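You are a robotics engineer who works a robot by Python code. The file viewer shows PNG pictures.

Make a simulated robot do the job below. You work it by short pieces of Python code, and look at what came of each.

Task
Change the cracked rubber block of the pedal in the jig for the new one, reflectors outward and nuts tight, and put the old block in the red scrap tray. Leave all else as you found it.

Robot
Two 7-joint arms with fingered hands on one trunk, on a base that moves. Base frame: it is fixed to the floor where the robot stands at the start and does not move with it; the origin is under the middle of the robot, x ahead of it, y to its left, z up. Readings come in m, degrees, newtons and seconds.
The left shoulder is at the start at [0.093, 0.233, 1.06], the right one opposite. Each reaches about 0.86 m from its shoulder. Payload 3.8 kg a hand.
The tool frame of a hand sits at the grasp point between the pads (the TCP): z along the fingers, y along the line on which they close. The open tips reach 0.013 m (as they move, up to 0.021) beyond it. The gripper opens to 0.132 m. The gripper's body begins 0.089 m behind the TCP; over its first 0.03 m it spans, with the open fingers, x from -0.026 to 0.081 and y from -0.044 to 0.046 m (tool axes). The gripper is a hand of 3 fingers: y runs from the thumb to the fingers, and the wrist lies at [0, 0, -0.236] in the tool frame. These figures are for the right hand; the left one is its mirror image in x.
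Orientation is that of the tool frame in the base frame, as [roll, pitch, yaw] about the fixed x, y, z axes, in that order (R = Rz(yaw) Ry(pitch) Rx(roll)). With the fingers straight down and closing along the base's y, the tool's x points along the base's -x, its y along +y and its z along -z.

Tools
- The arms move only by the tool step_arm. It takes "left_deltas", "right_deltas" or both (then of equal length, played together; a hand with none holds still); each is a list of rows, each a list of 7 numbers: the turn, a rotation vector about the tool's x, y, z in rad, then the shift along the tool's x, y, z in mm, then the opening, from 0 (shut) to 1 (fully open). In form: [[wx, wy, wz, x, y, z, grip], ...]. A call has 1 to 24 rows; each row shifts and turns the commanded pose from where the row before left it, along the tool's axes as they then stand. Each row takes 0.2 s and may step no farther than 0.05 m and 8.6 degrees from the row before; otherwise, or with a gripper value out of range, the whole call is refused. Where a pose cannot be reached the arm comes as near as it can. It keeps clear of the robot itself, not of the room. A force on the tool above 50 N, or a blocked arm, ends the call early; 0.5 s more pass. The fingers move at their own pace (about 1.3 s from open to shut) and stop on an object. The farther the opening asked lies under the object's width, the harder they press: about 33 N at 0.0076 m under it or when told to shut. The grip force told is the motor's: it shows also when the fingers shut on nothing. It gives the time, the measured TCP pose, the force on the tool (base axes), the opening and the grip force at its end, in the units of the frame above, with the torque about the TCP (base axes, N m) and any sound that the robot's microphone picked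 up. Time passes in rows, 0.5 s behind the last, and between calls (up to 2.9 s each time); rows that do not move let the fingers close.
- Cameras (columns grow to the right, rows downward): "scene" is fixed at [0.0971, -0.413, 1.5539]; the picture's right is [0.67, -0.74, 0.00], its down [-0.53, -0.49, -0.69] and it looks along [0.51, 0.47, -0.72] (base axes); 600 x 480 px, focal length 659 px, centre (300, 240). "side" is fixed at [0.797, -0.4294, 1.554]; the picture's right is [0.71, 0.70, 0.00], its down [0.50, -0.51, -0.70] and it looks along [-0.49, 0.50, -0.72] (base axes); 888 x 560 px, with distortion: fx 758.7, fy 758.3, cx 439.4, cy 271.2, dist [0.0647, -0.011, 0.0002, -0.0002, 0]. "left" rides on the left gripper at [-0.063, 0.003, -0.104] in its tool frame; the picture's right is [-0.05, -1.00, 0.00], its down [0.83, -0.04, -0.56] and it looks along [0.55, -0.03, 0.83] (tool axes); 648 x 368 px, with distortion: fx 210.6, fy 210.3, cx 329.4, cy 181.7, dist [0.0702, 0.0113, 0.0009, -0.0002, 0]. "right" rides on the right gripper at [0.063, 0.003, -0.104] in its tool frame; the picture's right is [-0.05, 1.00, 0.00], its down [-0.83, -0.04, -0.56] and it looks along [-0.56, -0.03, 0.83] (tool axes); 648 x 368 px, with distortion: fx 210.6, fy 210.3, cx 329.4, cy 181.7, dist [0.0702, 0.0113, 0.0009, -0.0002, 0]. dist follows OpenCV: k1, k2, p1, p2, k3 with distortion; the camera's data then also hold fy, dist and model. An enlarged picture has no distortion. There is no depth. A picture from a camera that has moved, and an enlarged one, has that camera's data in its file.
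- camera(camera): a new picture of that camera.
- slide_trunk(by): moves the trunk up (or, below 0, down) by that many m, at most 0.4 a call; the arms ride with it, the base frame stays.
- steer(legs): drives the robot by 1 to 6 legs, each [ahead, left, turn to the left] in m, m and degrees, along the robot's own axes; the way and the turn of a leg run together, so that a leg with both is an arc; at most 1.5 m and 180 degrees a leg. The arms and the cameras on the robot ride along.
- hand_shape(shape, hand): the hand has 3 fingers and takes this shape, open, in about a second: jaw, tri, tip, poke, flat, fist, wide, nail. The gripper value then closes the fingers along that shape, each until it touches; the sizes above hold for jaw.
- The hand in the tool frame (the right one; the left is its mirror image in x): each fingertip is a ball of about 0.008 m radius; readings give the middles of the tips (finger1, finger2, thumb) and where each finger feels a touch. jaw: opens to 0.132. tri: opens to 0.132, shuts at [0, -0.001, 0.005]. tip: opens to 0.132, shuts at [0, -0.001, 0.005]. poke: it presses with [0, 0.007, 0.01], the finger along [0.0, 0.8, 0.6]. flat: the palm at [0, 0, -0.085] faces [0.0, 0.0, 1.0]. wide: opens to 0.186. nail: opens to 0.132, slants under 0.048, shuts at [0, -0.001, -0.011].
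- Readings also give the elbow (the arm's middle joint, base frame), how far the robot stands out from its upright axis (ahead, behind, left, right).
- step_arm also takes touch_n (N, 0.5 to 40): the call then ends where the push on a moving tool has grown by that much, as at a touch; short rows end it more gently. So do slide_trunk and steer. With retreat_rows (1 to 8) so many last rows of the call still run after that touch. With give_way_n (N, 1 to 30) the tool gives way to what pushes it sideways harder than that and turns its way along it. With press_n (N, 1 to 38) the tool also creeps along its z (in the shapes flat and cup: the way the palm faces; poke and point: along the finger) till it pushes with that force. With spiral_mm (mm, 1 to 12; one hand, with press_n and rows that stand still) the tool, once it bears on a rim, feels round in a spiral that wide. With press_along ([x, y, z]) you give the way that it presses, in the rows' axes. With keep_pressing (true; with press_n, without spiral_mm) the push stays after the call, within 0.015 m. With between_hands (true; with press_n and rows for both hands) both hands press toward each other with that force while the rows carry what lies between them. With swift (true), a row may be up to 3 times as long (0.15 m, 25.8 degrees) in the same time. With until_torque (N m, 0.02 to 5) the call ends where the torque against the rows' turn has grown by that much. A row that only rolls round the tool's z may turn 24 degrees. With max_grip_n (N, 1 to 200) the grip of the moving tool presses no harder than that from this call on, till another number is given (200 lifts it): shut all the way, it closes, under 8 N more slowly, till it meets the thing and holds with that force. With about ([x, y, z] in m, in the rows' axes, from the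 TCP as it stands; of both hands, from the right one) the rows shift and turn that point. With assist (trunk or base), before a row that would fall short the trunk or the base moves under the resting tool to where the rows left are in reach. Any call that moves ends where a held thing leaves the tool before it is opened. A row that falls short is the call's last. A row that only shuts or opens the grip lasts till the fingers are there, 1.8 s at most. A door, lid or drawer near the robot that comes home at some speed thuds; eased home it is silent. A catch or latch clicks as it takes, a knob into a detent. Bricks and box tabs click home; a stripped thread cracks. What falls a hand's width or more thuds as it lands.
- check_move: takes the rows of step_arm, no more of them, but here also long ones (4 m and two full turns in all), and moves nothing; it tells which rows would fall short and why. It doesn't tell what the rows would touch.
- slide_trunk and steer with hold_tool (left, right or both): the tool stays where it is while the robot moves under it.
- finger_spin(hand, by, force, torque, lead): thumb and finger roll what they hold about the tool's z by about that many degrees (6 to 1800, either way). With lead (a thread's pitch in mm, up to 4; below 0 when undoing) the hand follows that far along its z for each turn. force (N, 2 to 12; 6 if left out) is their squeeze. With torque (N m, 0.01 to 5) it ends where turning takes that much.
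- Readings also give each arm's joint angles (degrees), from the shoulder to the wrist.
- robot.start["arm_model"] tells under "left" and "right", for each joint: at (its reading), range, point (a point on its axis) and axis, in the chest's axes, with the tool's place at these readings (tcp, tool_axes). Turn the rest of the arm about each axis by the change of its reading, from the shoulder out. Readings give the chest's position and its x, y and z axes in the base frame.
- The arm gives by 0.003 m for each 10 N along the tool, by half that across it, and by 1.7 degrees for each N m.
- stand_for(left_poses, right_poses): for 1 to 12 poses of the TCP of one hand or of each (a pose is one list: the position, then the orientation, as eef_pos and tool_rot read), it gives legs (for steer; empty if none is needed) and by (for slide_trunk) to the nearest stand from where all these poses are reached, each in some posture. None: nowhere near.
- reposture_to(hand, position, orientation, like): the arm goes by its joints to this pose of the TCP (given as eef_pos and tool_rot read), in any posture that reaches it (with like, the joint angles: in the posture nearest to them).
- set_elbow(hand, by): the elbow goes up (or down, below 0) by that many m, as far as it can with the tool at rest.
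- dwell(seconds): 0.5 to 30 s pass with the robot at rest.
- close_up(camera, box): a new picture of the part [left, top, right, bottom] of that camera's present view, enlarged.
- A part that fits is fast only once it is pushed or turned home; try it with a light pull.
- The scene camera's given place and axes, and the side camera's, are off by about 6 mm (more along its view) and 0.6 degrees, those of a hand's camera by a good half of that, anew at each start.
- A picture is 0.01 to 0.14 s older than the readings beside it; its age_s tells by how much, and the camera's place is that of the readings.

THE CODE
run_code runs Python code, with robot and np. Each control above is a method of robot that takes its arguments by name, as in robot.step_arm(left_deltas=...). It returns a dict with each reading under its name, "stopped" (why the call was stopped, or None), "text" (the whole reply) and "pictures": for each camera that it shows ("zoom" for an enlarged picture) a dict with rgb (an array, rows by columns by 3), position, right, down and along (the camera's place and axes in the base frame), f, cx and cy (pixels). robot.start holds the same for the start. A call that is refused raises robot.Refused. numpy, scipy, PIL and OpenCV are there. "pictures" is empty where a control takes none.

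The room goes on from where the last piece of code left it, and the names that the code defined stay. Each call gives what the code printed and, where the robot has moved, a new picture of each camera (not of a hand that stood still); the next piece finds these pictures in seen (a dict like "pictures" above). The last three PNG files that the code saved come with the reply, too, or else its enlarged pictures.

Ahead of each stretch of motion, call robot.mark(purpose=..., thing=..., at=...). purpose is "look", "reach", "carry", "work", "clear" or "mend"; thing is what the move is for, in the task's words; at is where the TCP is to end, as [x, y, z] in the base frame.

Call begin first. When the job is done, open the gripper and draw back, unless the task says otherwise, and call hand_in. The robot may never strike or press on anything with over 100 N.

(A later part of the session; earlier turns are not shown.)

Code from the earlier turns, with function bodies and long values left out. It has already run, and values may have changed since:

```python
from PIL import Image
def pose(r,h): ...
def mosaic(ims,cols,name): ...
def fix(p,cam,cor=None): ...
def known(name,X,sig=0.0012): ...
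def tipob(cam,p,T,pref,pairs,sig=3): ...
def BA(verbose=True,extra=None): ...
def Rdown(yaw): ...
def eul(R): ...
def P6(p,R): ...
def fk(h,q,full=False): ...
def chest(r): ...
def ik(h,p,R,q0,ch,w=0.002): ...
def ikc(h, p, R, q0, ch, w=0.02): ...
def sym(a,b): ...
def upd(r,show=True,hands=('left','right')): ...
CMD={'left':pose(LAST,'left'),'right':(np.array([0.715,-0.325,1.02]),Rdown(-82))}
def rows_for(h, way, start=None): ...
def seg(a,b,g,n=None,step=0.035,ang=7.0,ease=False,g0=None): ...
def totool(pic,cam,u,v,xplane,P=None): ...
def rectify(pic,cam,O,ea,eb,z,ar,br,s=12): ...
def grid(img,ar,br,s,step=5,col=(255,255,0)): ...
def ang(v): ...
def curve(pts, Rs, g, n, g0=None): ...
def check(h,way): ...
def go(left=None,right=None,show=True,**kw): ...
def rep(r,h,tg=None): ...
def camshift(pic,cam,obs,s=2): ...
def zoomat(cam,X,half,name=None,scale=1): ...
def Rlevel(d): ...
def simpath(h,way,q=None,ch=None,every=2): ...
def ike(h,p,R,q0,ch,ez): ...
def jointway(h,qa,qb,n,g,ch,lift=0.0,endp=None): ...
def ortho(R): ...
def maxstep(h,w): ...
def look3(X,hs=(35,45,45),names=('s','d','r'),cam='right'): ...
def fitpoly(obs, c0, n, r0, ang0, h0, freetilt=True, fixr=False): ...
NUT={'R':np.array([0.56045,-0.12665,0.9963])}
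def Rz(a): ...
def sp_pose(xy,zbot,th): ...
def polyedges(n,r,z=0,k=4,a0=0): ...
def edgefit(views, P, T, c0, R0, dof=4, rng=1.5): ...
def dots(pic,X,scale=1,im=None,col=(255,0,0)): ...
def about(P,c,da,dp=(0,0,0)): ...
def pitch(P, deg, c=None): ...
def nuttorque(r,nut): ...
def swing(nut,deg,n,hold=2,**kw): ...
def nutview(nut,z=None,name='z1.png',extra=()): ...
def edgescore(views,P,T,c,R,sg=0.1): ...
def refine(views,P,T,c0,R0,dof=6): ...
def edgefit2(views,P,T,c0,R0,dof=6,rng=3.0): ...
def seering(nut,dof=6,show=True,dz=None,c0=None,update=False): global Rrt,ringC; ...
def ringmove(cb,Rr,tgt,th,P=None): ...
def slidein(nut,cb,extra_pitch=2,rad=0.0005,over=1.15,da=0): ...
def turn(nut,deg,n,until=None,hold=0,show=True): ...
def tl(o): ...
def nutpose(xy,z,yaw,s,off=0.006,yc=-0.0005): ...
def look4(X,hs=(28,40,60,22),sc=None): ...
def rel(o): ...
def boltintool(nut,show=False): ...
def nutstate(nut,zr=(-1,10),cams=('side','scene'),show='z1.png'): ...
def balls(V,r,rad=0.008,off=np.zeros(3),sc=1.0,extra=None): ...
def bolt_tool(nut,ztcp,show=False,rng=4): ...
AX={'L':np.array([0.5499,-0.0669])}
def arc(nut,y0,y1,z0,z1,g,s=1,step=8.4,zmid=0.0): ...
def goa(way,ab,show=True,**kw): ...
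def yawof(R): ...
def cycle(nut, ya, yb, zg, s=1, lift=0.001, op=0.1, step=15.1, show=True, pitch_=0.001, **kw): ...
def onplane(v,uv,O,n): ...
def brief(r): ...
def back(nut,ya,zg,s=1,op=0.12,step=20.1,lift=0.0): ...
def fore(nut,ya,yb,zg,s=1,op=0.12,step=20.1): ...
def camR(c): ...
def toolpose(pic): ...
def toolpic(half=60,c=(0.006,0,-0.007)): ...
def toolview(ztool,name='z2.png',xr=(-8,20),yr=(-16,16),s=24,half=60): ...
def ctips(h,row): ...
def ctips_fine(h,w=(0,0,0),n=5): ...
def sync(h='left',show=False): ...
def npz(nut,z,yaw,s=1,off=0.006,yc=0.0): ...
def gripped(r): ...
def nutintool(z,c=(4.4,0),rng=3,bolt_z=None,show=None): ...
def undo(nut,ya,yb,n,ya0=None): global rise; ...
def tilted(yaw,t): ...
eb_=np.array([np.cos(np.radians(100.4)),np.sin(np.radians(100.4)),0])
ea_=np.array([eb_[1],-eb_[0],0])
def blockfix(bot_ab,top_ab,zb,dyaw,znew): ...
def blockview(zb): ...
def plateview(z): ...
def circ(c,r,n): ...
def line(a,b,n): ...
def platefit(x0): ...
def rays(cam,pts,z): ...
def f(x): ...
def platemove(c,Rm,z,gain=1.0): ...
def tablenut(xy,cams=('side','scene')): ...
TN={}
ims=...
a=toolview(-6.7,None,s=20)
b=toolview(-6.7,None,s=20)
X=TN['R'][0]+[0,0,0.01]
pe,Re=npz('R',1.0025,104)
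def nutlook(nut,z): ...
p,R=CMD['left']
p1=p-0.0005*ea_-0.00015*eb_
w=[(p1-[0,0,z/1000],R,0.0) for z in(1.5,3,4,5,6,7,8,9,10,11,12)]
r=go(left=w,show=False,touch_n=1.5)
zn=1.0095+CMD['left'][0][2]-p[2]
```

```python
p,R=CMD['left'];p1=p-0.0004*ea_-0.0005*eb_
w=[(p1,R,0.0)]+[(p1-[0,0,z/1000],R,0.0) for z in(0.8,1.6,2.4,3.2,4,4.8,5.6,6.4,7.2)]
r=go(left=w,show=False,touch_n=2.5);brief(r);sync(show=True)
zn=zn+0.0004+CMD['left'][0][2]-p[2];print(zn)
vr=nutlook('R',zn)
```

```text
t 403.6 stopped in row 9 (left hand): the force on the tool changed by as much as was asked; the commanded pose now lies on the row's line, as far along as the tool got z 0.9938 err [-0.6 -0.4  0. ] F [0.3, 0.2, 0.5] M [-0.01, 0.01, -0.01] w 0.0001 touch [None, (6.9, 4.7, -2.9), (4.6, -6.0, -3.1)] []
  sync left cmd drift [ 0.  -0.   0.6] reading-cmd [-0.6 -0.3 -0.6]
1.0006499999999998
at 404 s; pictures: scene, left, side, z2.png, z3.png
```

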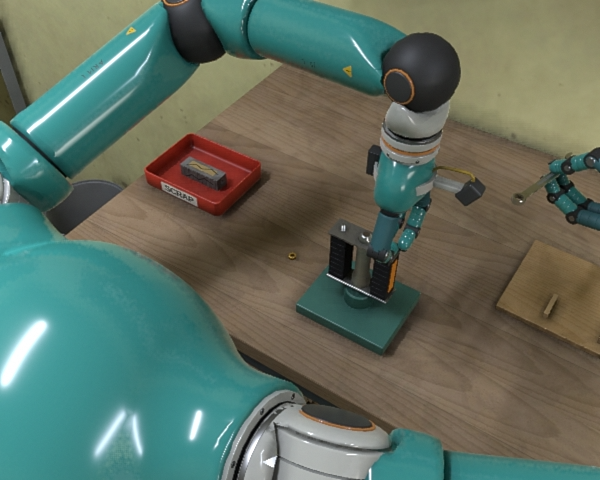

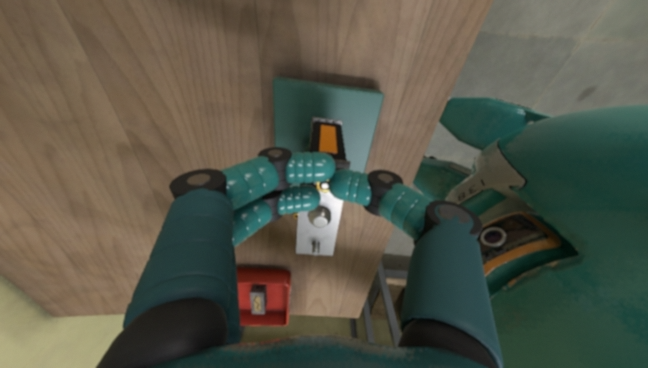

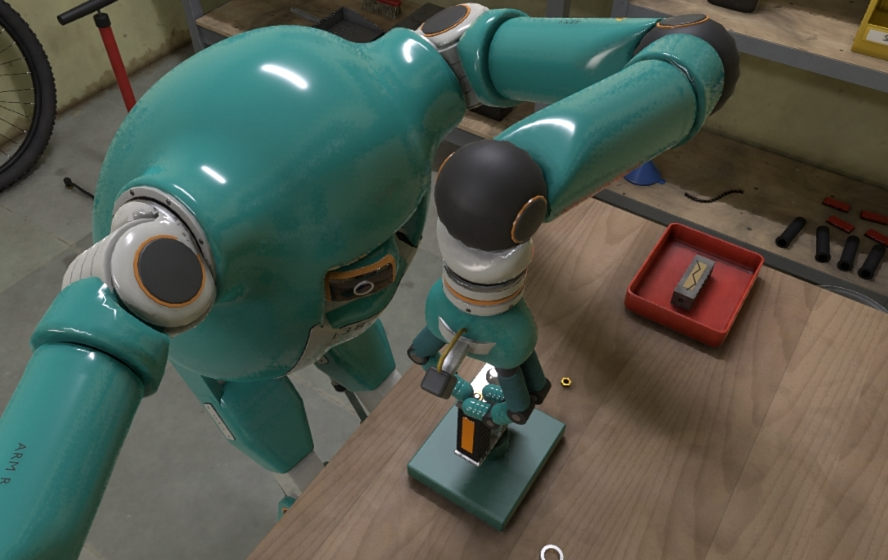

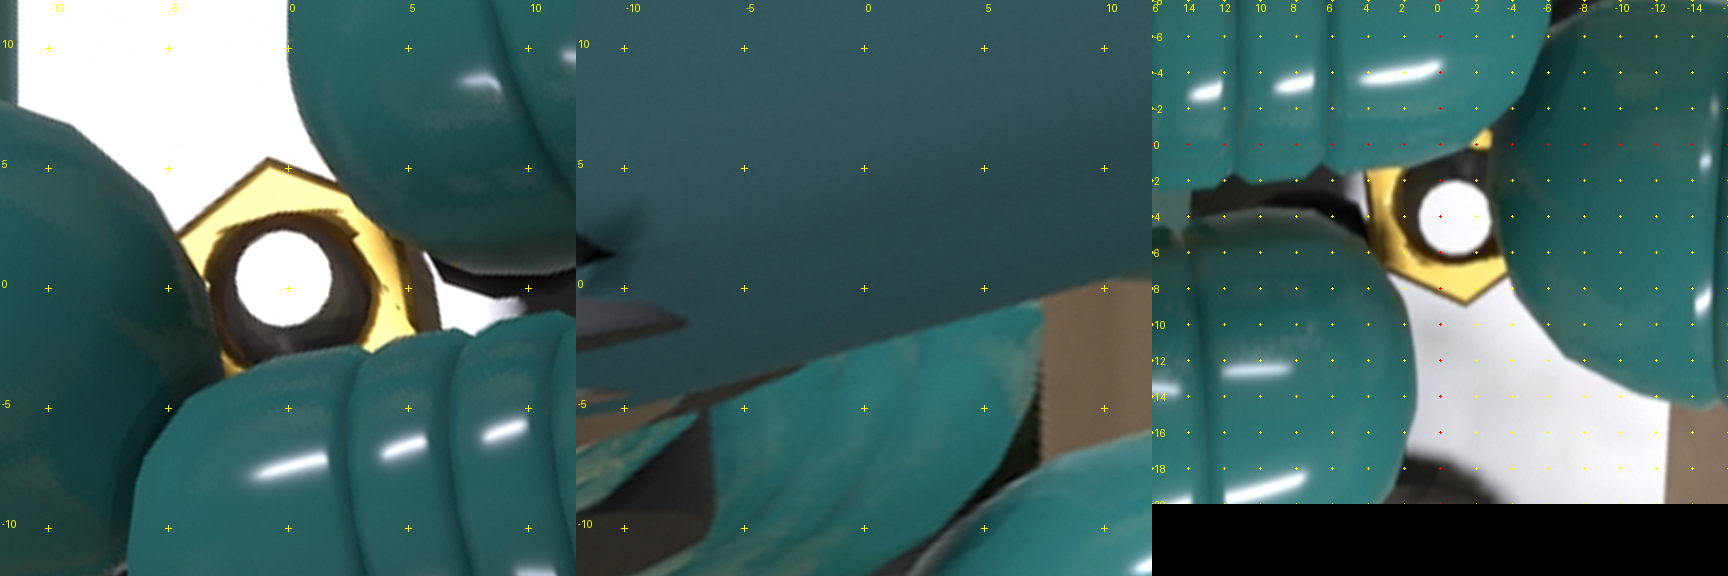

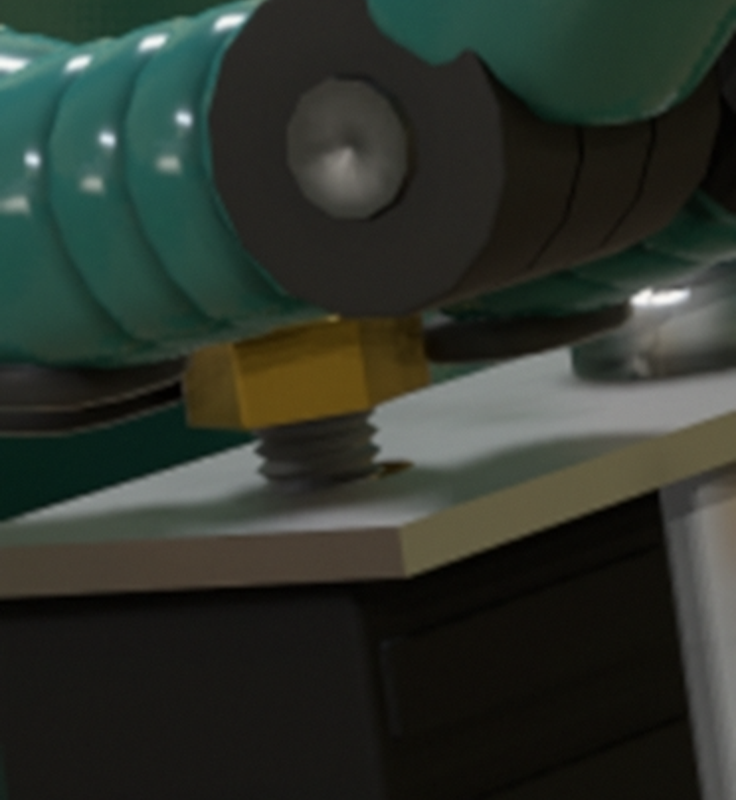

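```python
p,R=CMD['left'];cur=(p+R@np.array([0.006,0,0]))[:2];print((cur-NUT['R'][:2])*1000,p[2])
AX['R']=0.5*cur+0.5*(NUT['R'][:2]+np.array([-0.0010,0.0001]))
robot.mark(purpose='work',thing='right nut',at=[float(x) for x in npz('R',0.989,29)[0]])
r=go(left=arc('R',104,29,p[2]-0.0005,p[2]-0.0011,0.0),show=False);brief(r);sync(show=True)
m,a=nutstate('R',zr=(2.5,5),show='z1.png',cams=('scene',))
vr=nutlook('R',1.0)
```

```text
[-1.0265  0.0134] 0.9943749999999999
t 405.7 None z 0.9933 err [0.2 0.7 0.3] F [1.0, -0.8, 3.3] M [0.04, 0.0, 0.0] w 0.0001 touch [None, (6.8, 5.5, -3.3), (4.9, -5.0, -3.4)] []
  sync left cmd drift [-0.1  0.3 -0.3] reading-cmd [0.3 0.4 0.6]
nut R rise mm 3.8 corner angle 29.0 score 0.25
at 406 s; pictures: scene, left, side, z1.png, z2.png, z3.png
```

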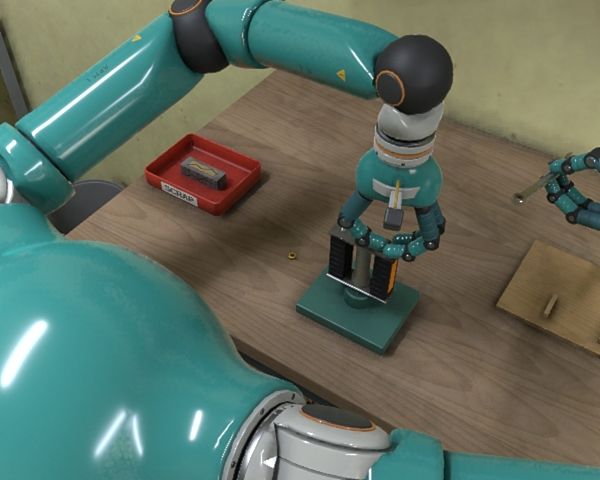

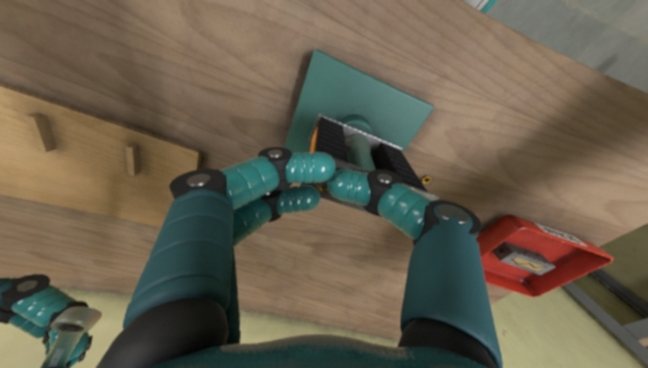

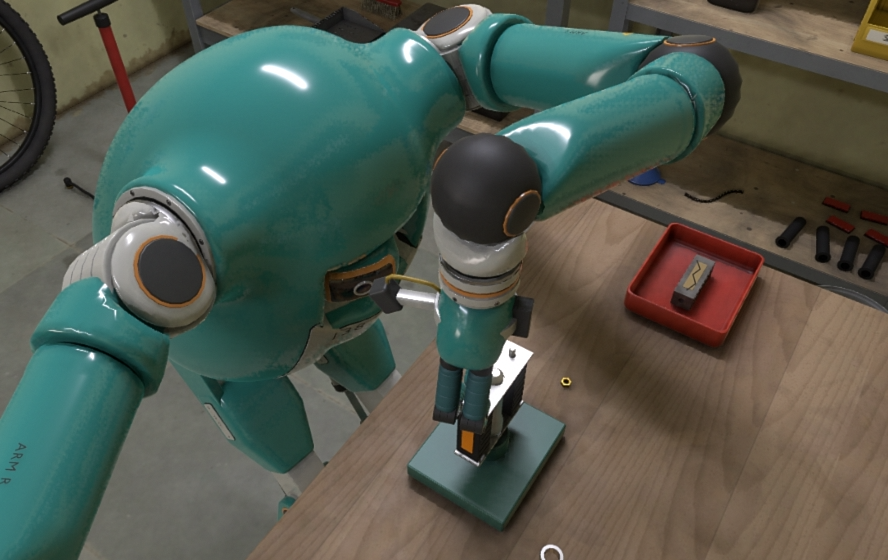

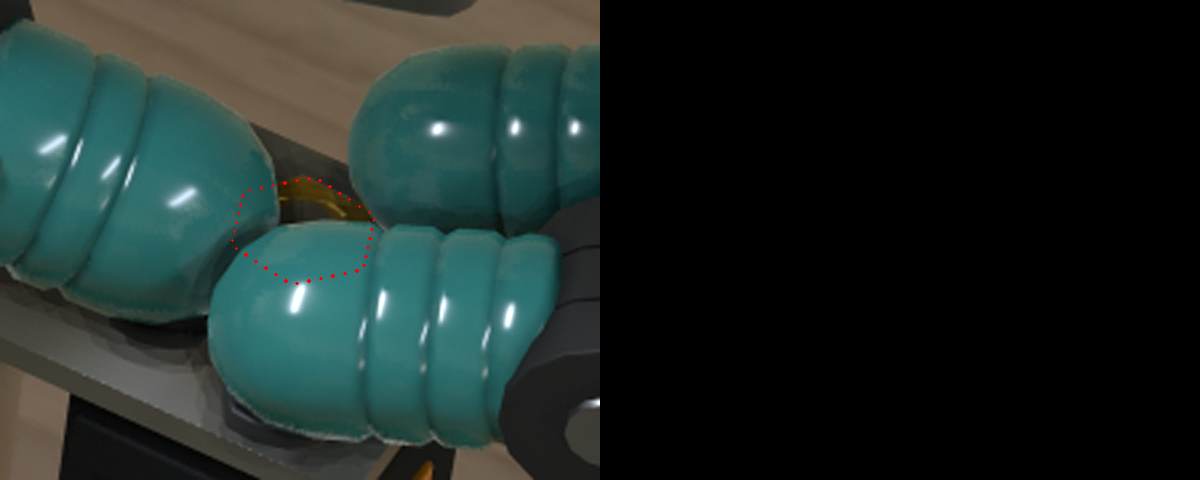

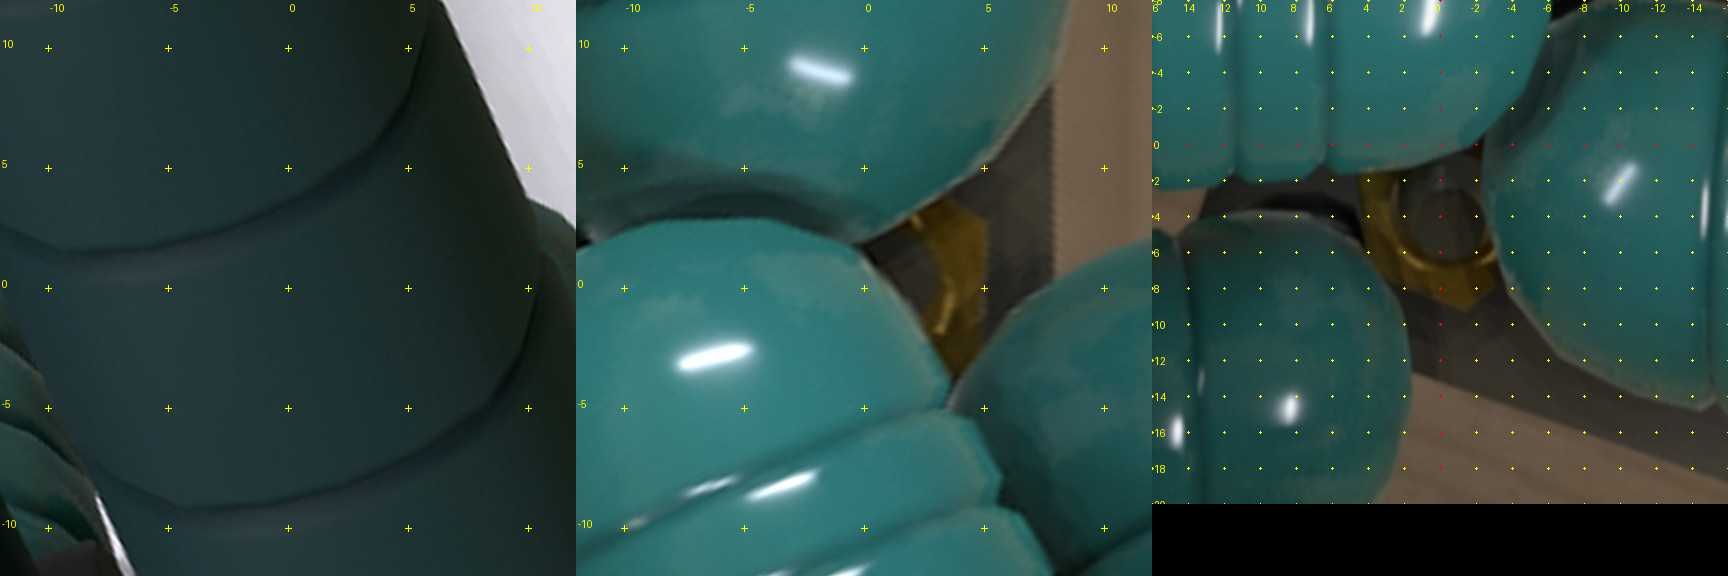

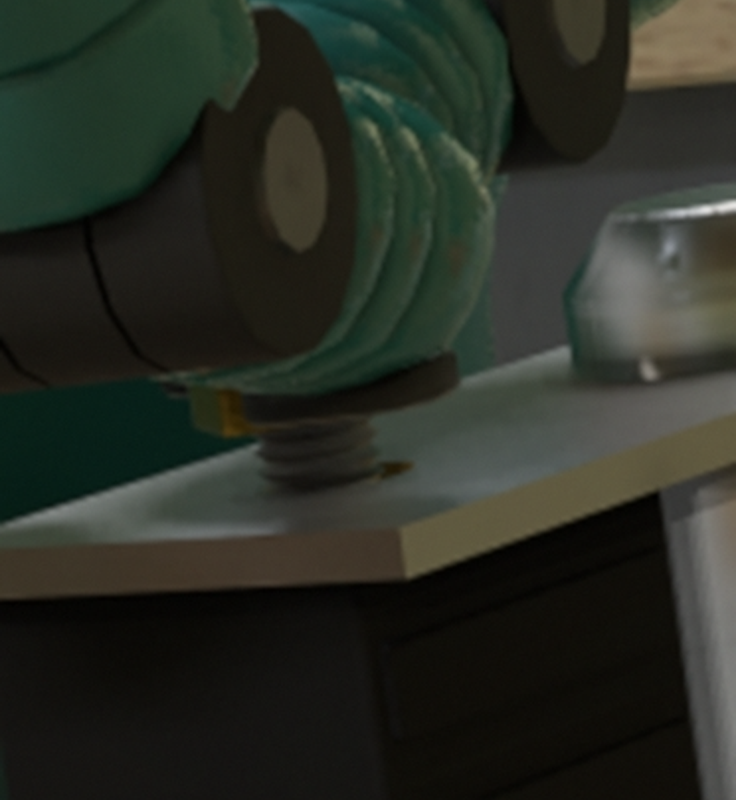

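```python
def foreT(nut,ya,yb,zg,s=1,op=0.12,step=20.1,push=0.0003):
    return [npz(nut,zg,ya,s)+(op*0.7,),npz(nut,zg,ya,s)+(0.0,)]+arc(nut,ya,yb,zg,zg-0.001*abs(yb-ya)/360-push,0.0,s,step)
rise=3.8;ZB=0.9893
r=go(left=back('R',149,ZB+rise/1000),swift=True,show=False);brief(r);sync(show=True)
m,a=nutstate('R',zr=(2.5,5),show='z1.png')
vr=nutlook('R',1.0)
```

```text
t 408.6 None z 0.9931 err [-0.1 -0.2  0. ] F [-0.3, -0.1, -0.2] M [0.01, -0.01, 0.03] w 0.0161 touch [] []
  sync left cmd drift [0.2 0.2 0. ] reading-cmd [-0.2 -0.4 -0. ]
nut R rise mm 4.1 corner angle 38.0 score 1.06
at 409 s; pictures: scene, left, side, z1.png, z2.png, z3.png
```

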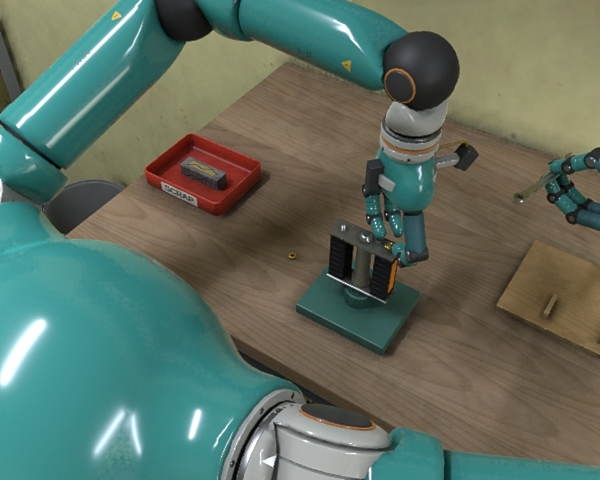

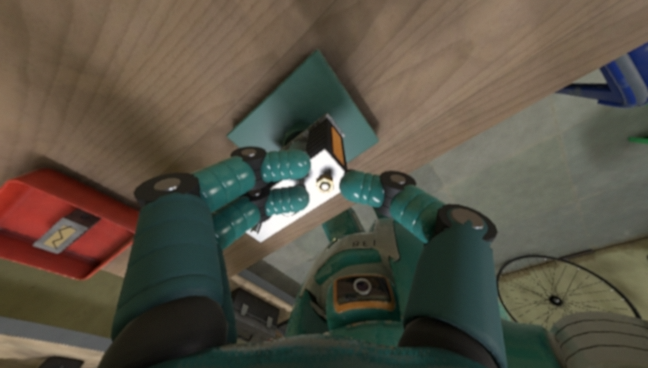

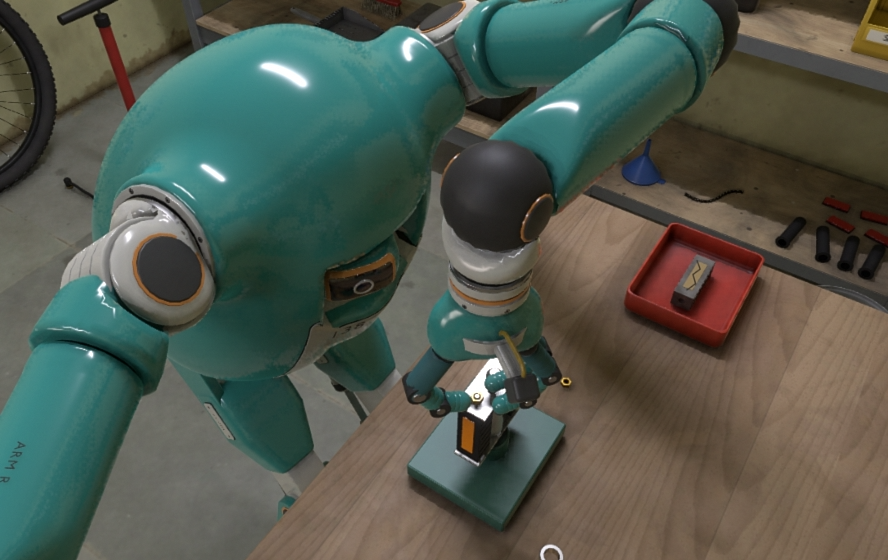

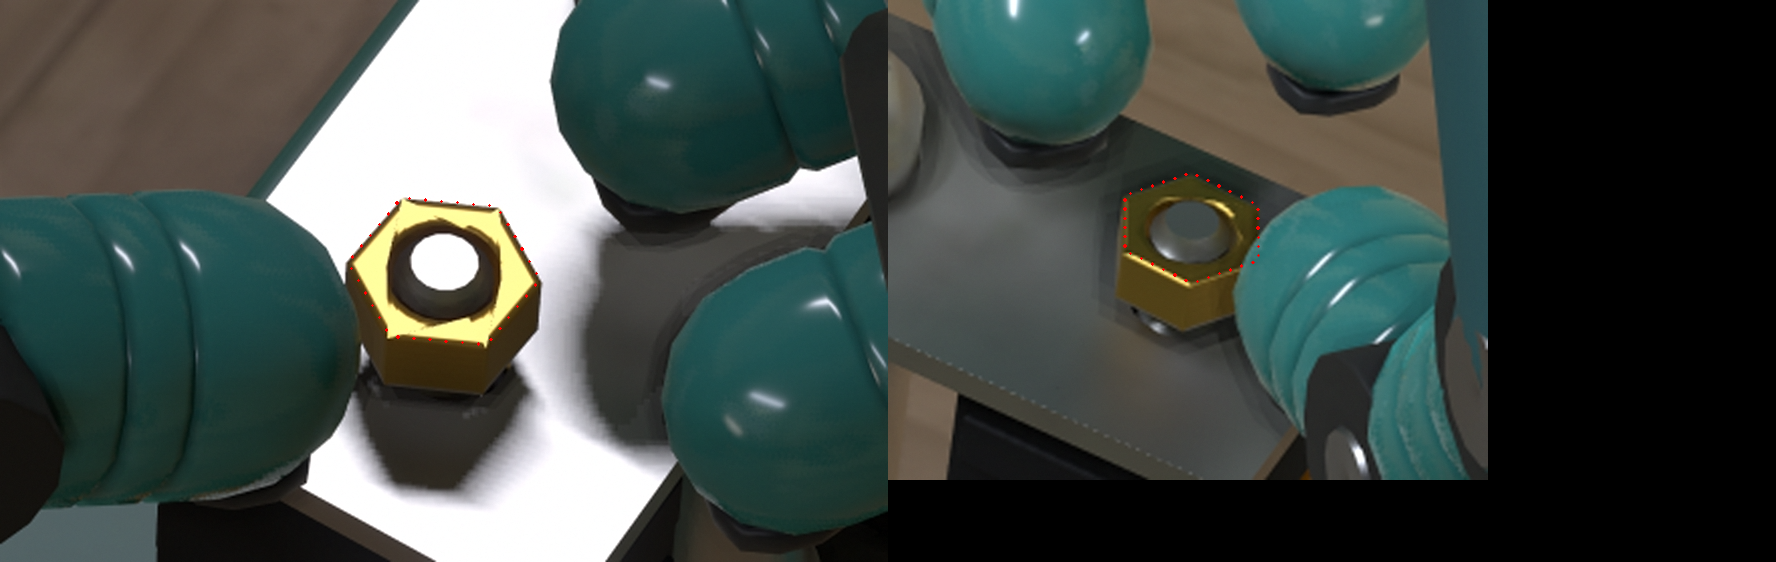

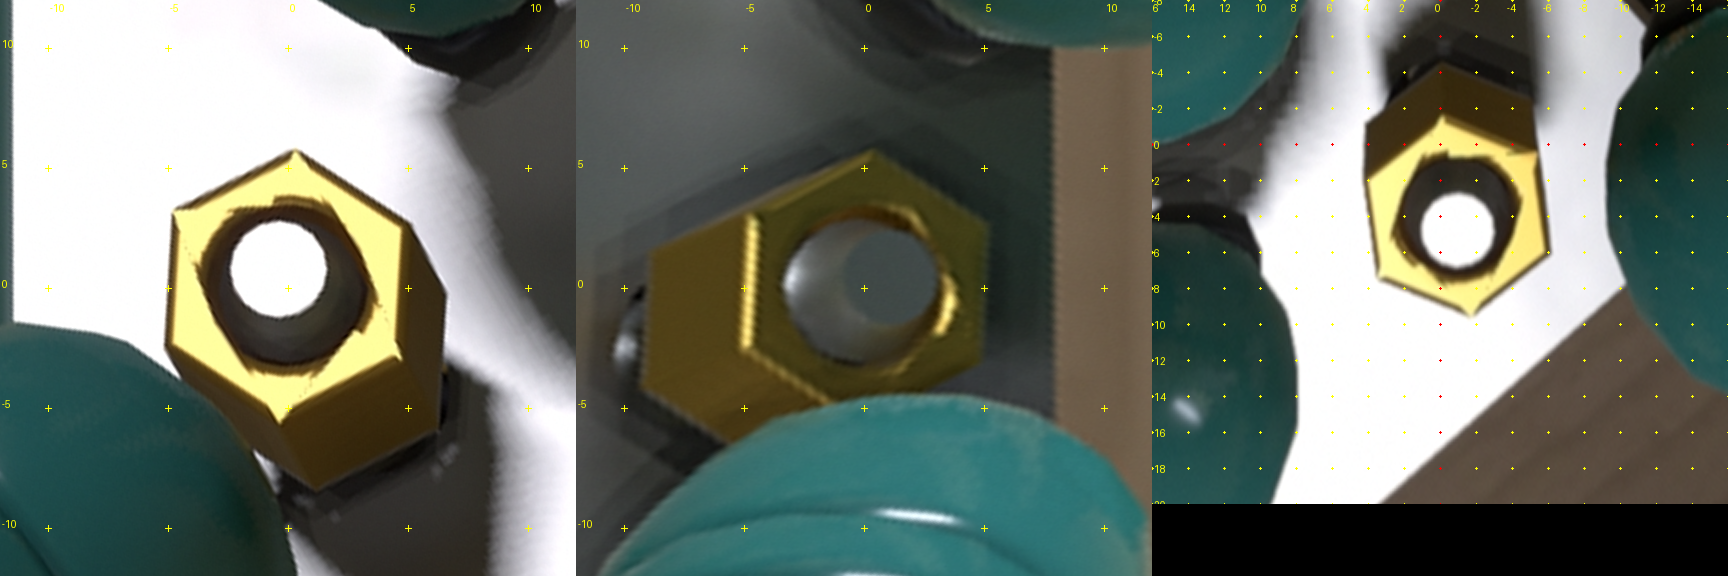

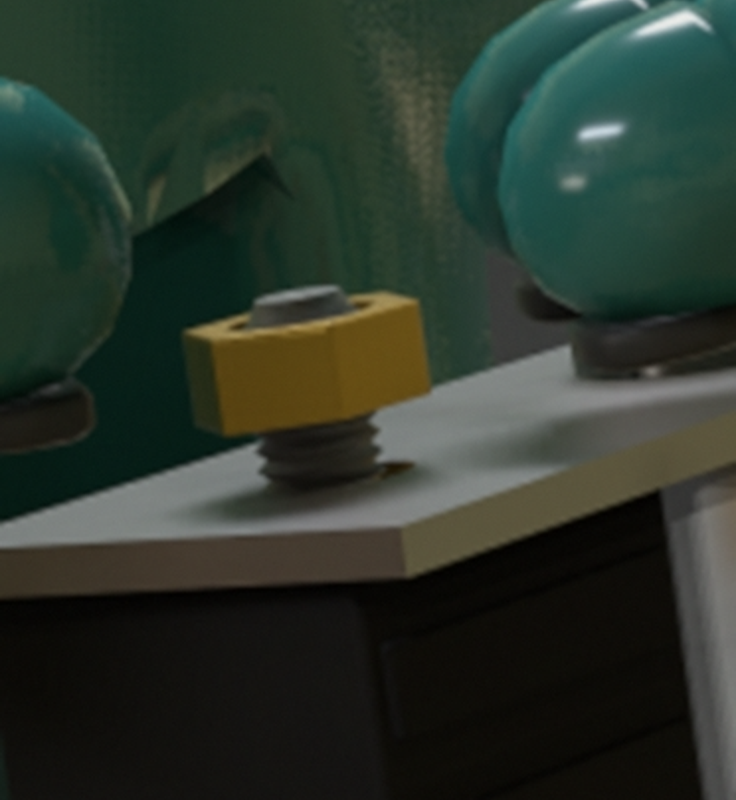

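```python
def doup(nut,ya,yb,n,stop=0.75,cams=('side','scene')):
    global rise
    for k in range(n):
        r=go(left=foreT(nut,ya,yb,ZB+rise/1000),swift=True,show=False);brief(r);sync()
        ims.append(toolview(-6.7,None,s=10))
        if r['stopped']: return False
        ex=rise-abs(yb-ya)/360
        r=go(left=back(nut,ya,ZB+ex/1000,lift=max(0,0.001-ex/2000)),swift=True,show=False);sync()
        m,a=nutstate(nut,zr=(ex-0.8,ex+0.9),show=None,cams=cams);print('    expected',round(ex,2))
        ims.append(toolview(-6.7,None,s=10))
        rise=0.5*(m+ex) if abs(m-ex)<0.2 else m
        if r['stopped'] or abs(m-ex)>0.3: return False
        if rise<stop: return True
    return True
rise=4.0;ims=[];ok=doup('R',149,29,3);print(ok,rise)
mosaic(ims,4,'z1.png')
```

```text
t 411.7 None z 0.9927 err [-0.8  1.1  1.7] F [1.2, -1.2, 2.2] M [-0.04, -0.01, 0.0] w 0.0006 touch [None, (6.8, 5.6, -1.6), (4.6, -4.0, -3.9)] []
nut R rise mm 3.82 corner angle 42.0 score 1.01
    expected 3.67
t 417.0 None z 0.9924 err [-0.3  1.5  1.4] F [0.8, 0.7, 2.3] M [-0.01, -0.06, 0.01] w 0.0022 touch [None, (7.6, 4.3, -2.7), (5.2, -5.0, -3.7)] []
nut R rise mm 3.51 corner angle 53.0 score 1.07
    expected 3.41
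t 422.6 None z 0.9921 err [-1.7  1.1 -0.3] F [2.4, 0.2, 2.0] M [-0.01, 0.02, 0.0] w 0.0017 touch [None, (7.0, 5.9, -3.4), (4.5, -4.6, -4.3)] []
nut R rise mm 3.18 corner angle 53.0 score 1.03
    expected 3.13
True 3.1500000000000004
at 425 s; pictures: scene, side, z1.png
```

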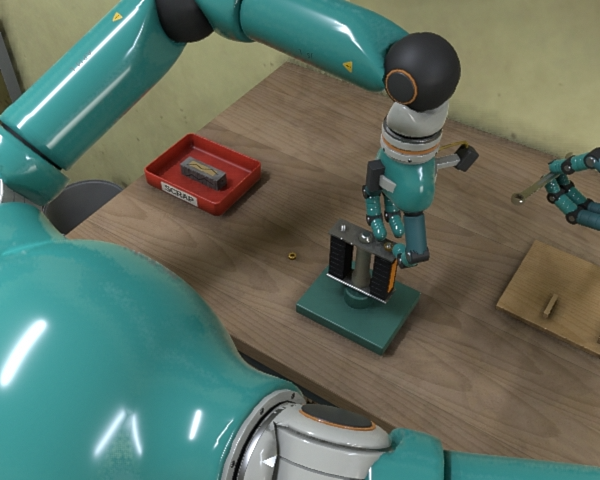

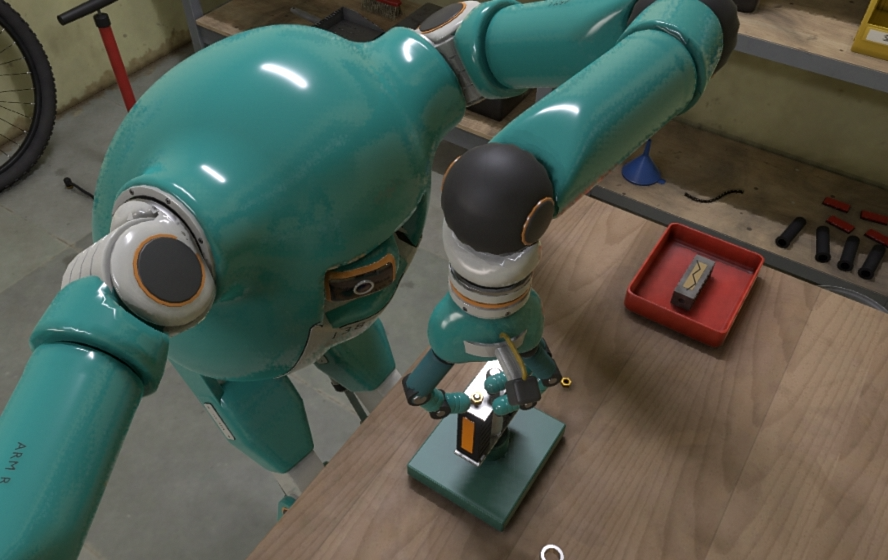

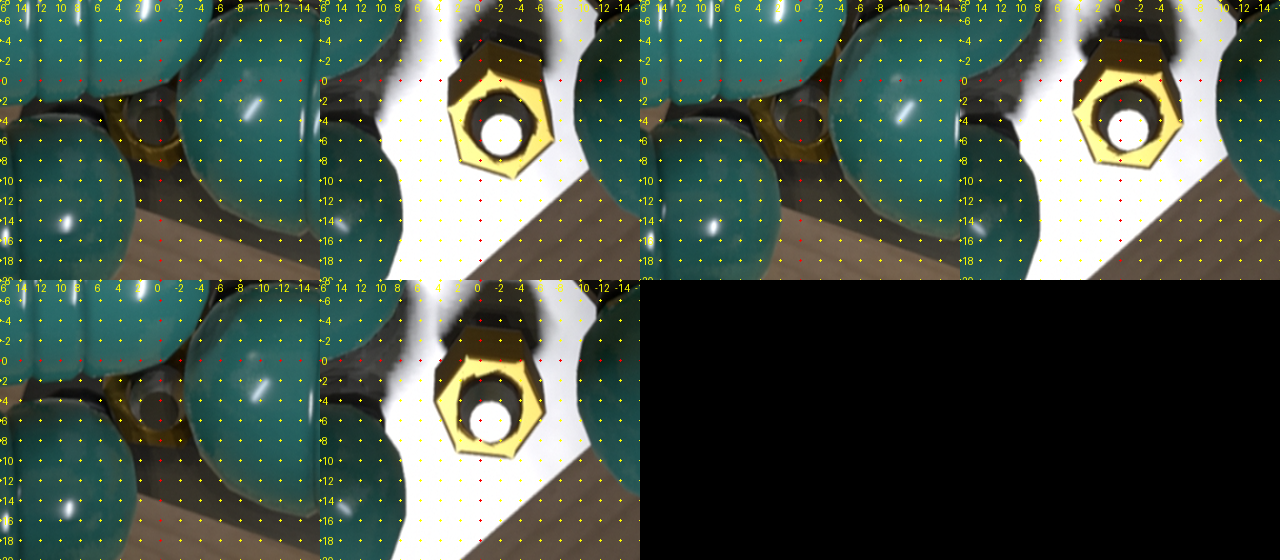

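```python
ZB=0.9890
ims=[];ok=doup('R',149,29,8);print(ok,rise)
mosaic(ims,6,'z1.png');vr=nutlook('R',NUT['R'][2]+rise/1000)
```

```text
t 428.7 None z 0.9915 err [0.5 0.  0.2] F [-1.0, 0.6, 2.1] M [0.01, -0.02, 0.05] w 0.0026 touch [None, (6.5, 5.6, -2.7), (5.5, -5.6, -3.9)] []
nut R rise mm 2.82 corner angle 53.0 score 1.04
    expected 2.82
t 434.1 None z 0.9912 err [ 0.   0.4 -0.1] F [-2.7, 0.8, 2.1] M [0.0, 0.0, 0.04] w 0.0021 touch [None, (6.4, 5.8, -2.3), (5.4, -5.3, -3.8)] []
nut R rise mm 2.48 corner angle 55.0 score 1.03
    expected 2.48
t 440.0 None z 0.9908 err [-0.4  0.1  0.4] F [-0.3, 0.8, 2.0] M [0.03, -0.06, -0.02] w 0.001 touch [None, (6.8, 4.8, -3.2), (4.7, -5.2, -4.4)] []
nut R rise mm 2.15 corner angle 54.0 score 1.01
    expected 2.15
t 445.6 None z 0.9905 err [-0.5 -0.1 -0.4] F [1.9, -1.2, 0.1] M [0.02, -0.02, 0.01] w 0.0017 touch [None, (7.3, 5.7, -2.9), (5.6, -4.4, -3.8)] []
nut R rise mm 1.82 corner angle 54.0 score 1.01
    expected 1.82
t 451.4 None z 0.9902 err [ 1.7  2.7 -0.5] F [5.0, 1.2, 0.4] M [0.0, -0.01, 0.0] w 0.0018 touch [None, (6.7, 5.1, -2.5), (1.8, -5.1, -4.7)] []
nut R rise mm 1.58 corner angle 19.0 score 1.01
    expected 1.48
t 457.4 None z 0.9899 err [-0.2  0.2  0.4] F [2.5, 0.0, 0.0] M [-0.05, 0.01, 0.01] w 0.0009 touch [None, (7.1, 5.1, -3.7), (5.6, -5.3, -3.4)] []
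nut R rise mm 1.3 corner angle 43.0 score 1.03
    expected 1.2
t 463.4 None z 0.9896 err [0.1 0.6 0.1] F [2.8, -0.7, 2.3] M [0.01, -0.03, 0.05] w 0.0007 touch [None, (6.9, 4.9, -2.8), (4.2, -5.3, -3.8)] []
nut R rise mm 1.02 corner angle 48.0 score 1.03
    expected 0.92
t 469.9 None z 0.9893 err [-1.  -0.2  1. ] F [-1.2, -0.8, 2.9] M [0.01, -0.04, 0.01] w 0.0011 touch [None, (6.1, 6.2, -3.5), (5.2, -3.9, -3.4)] []
nut R rise mm 0.68 corner angle 47.0 score 1.02
    expected 0.63
True 0.6583333333333323
at 473 s; pictures: scene, side, z1.png, z2.png, z3.png
```

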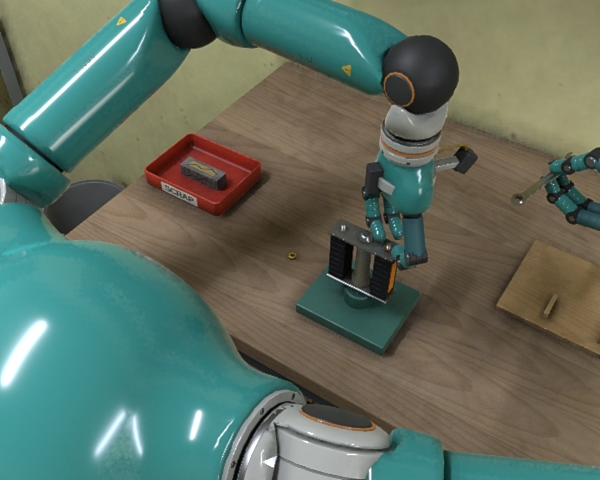

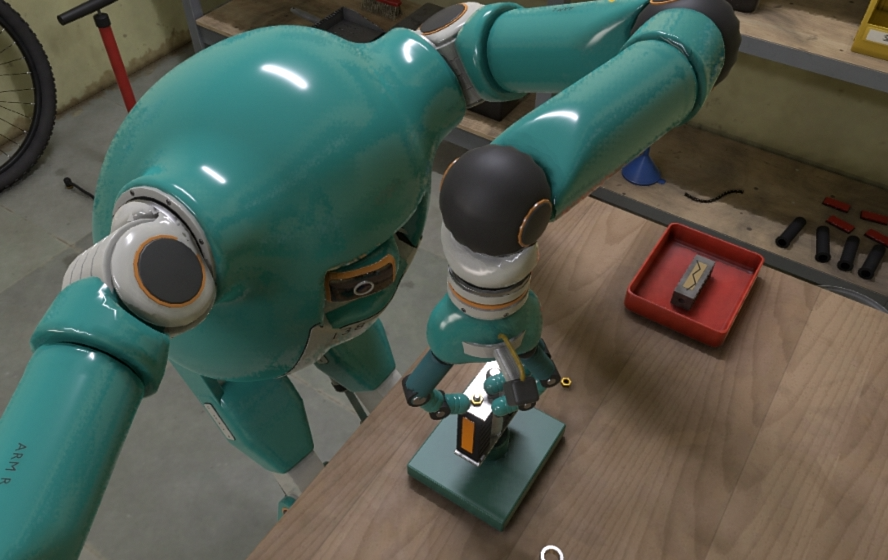

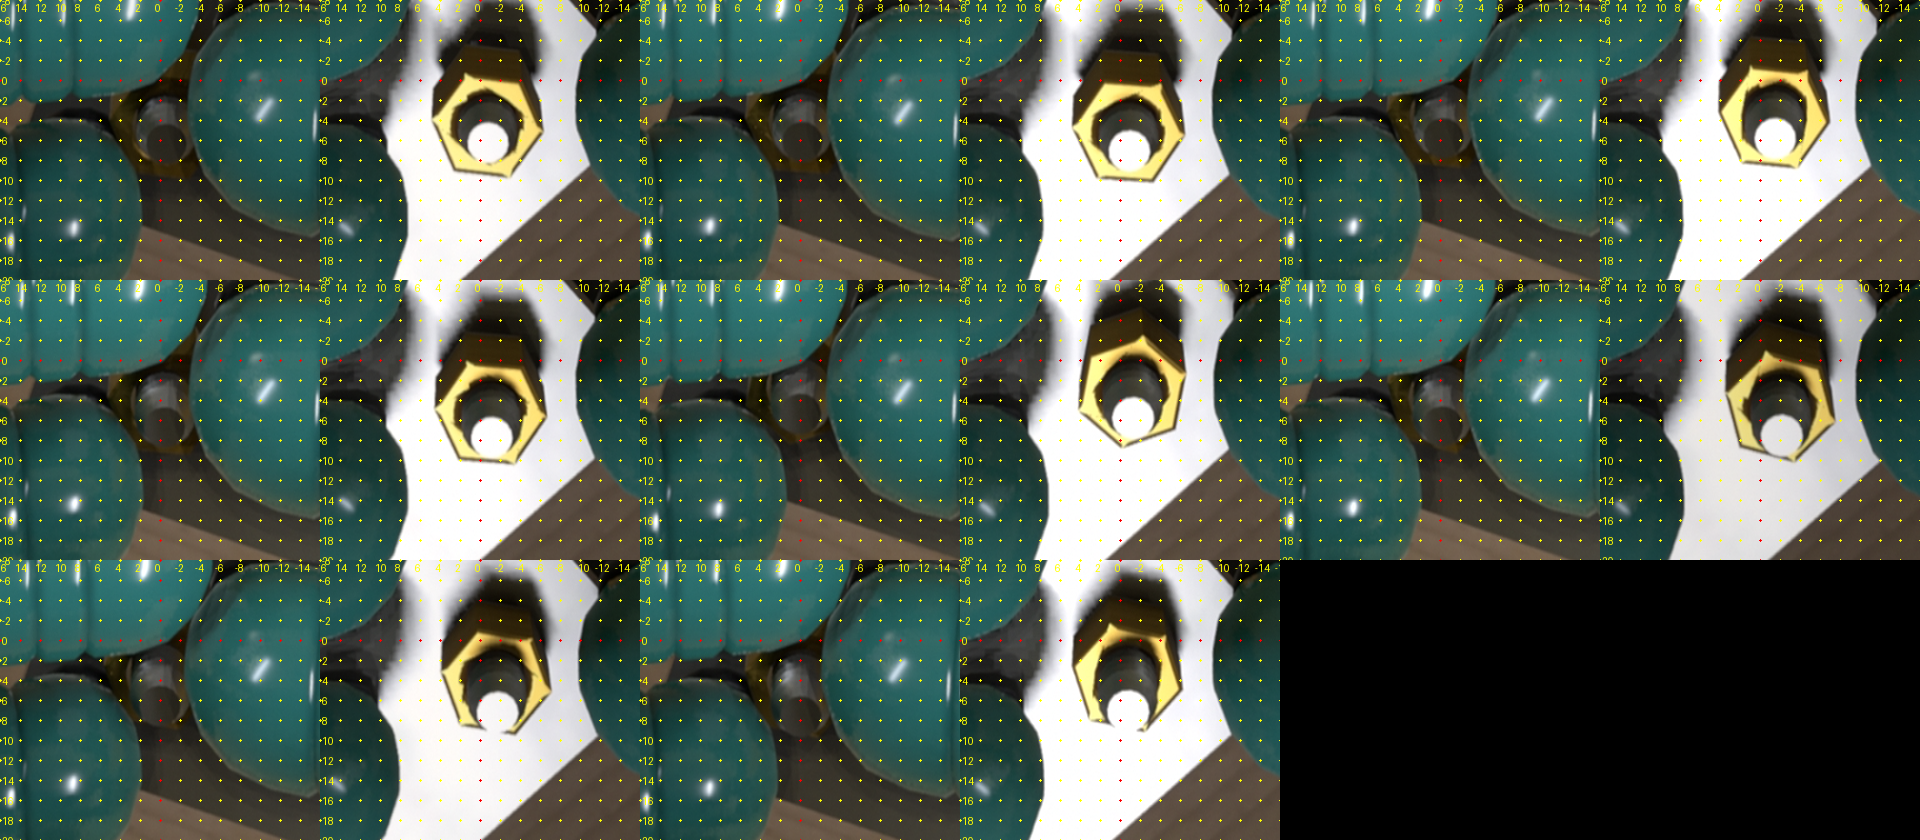

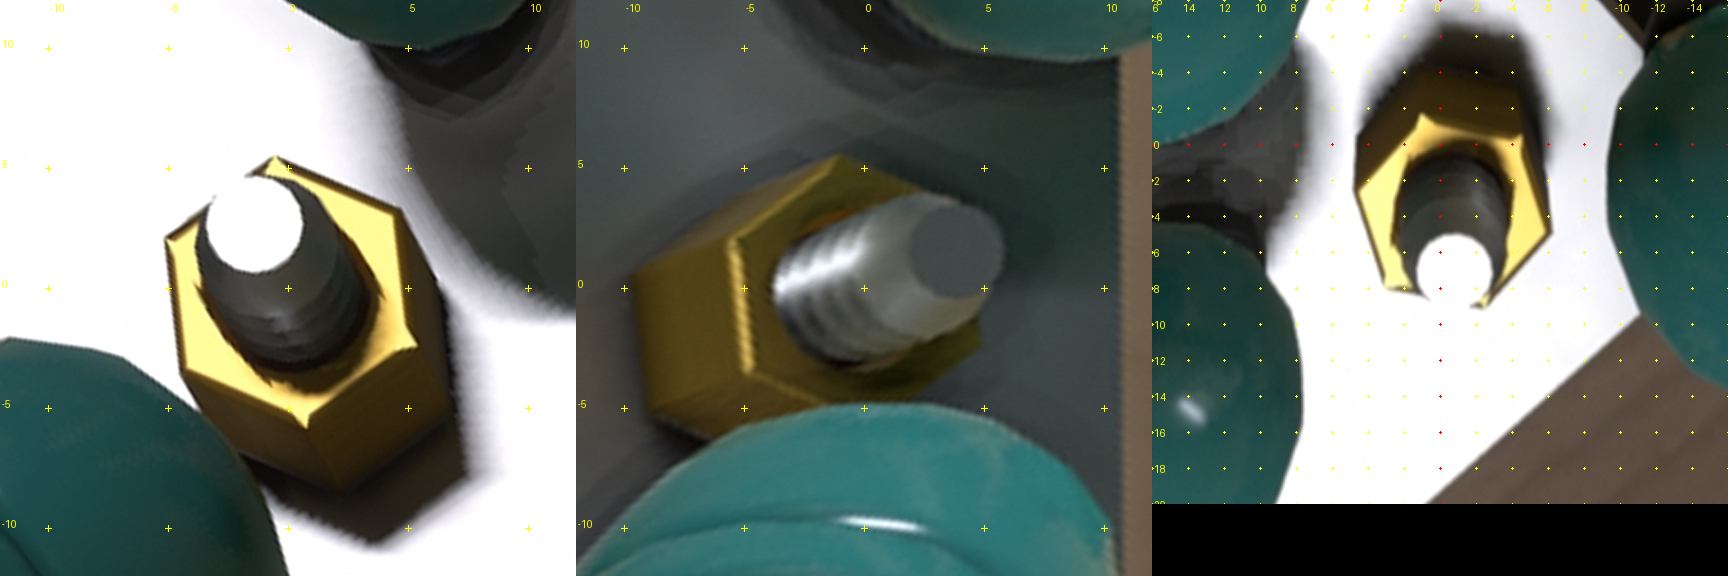

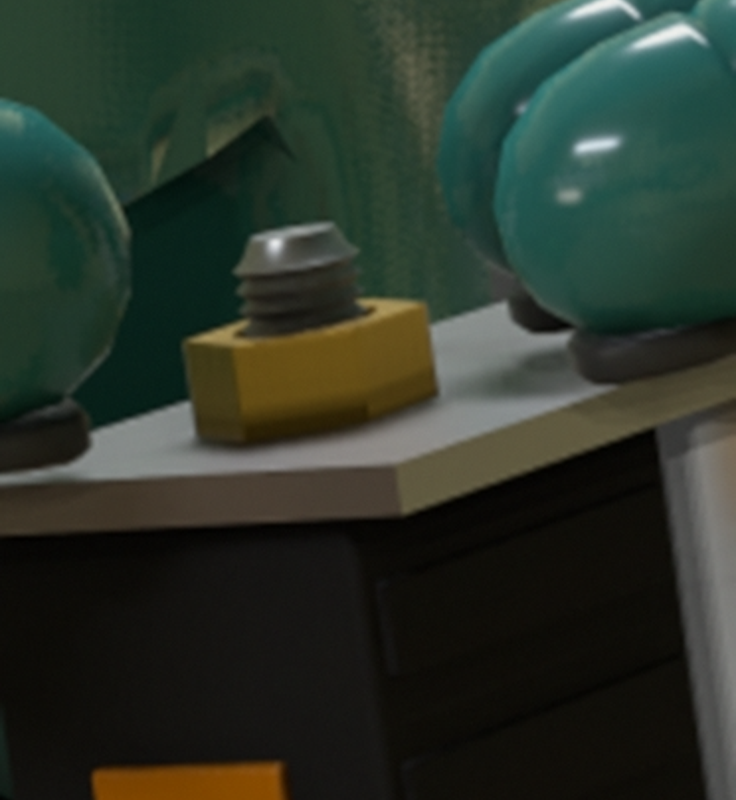

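```python
ims=[];ok=doup('R',149,29,1,stop=0.1);print(ok,rise)
def boltT(r,nut,h='left'):
    p,R=pose(r,h);F=np.array(r.get(h+'_mean force') or r[h+'_ft_force']);d=p-NUT[nut]
    return r[h+'_moment'][2]+d[0]*F[1]-d[1]*F[0]
zg=ZB+rise/1000
w=foreT('R',149,89,zg,step=8.4,push=0)
r=go(left=w+[w[-1]]*2,show=False);brief(r);sync();print('torque',round(boltT(r,'R'),3))
toolview(-6.7)
```

```text
t 475.6 None z 0.989 err [ 0.6  1.9 -0. ] F [2.5, 2.4, 0.4] M [-0.03, -0.05, 0.04] w 0.0013 touch [None, (7.3, 4.9, -3.0), (4.1, -4.3, -4.7)] []
nut R rise mm 0.37 corner angle 5.0 score 1.03
    expected 0.32
True 0.349999999999999
t 481.9 None z 0.9892 err [-1.7 -2.1  0.6] F [2.1, -5.7, 1.1] M [0.01, 0.01, 0.04] w 0.0013 touch [None, (10.2, 5.8, -3.9), (6.0, -3.9, -2.5)] []
torque 0.066
at 482 s; pictures: scene, left, side, z2.png
```

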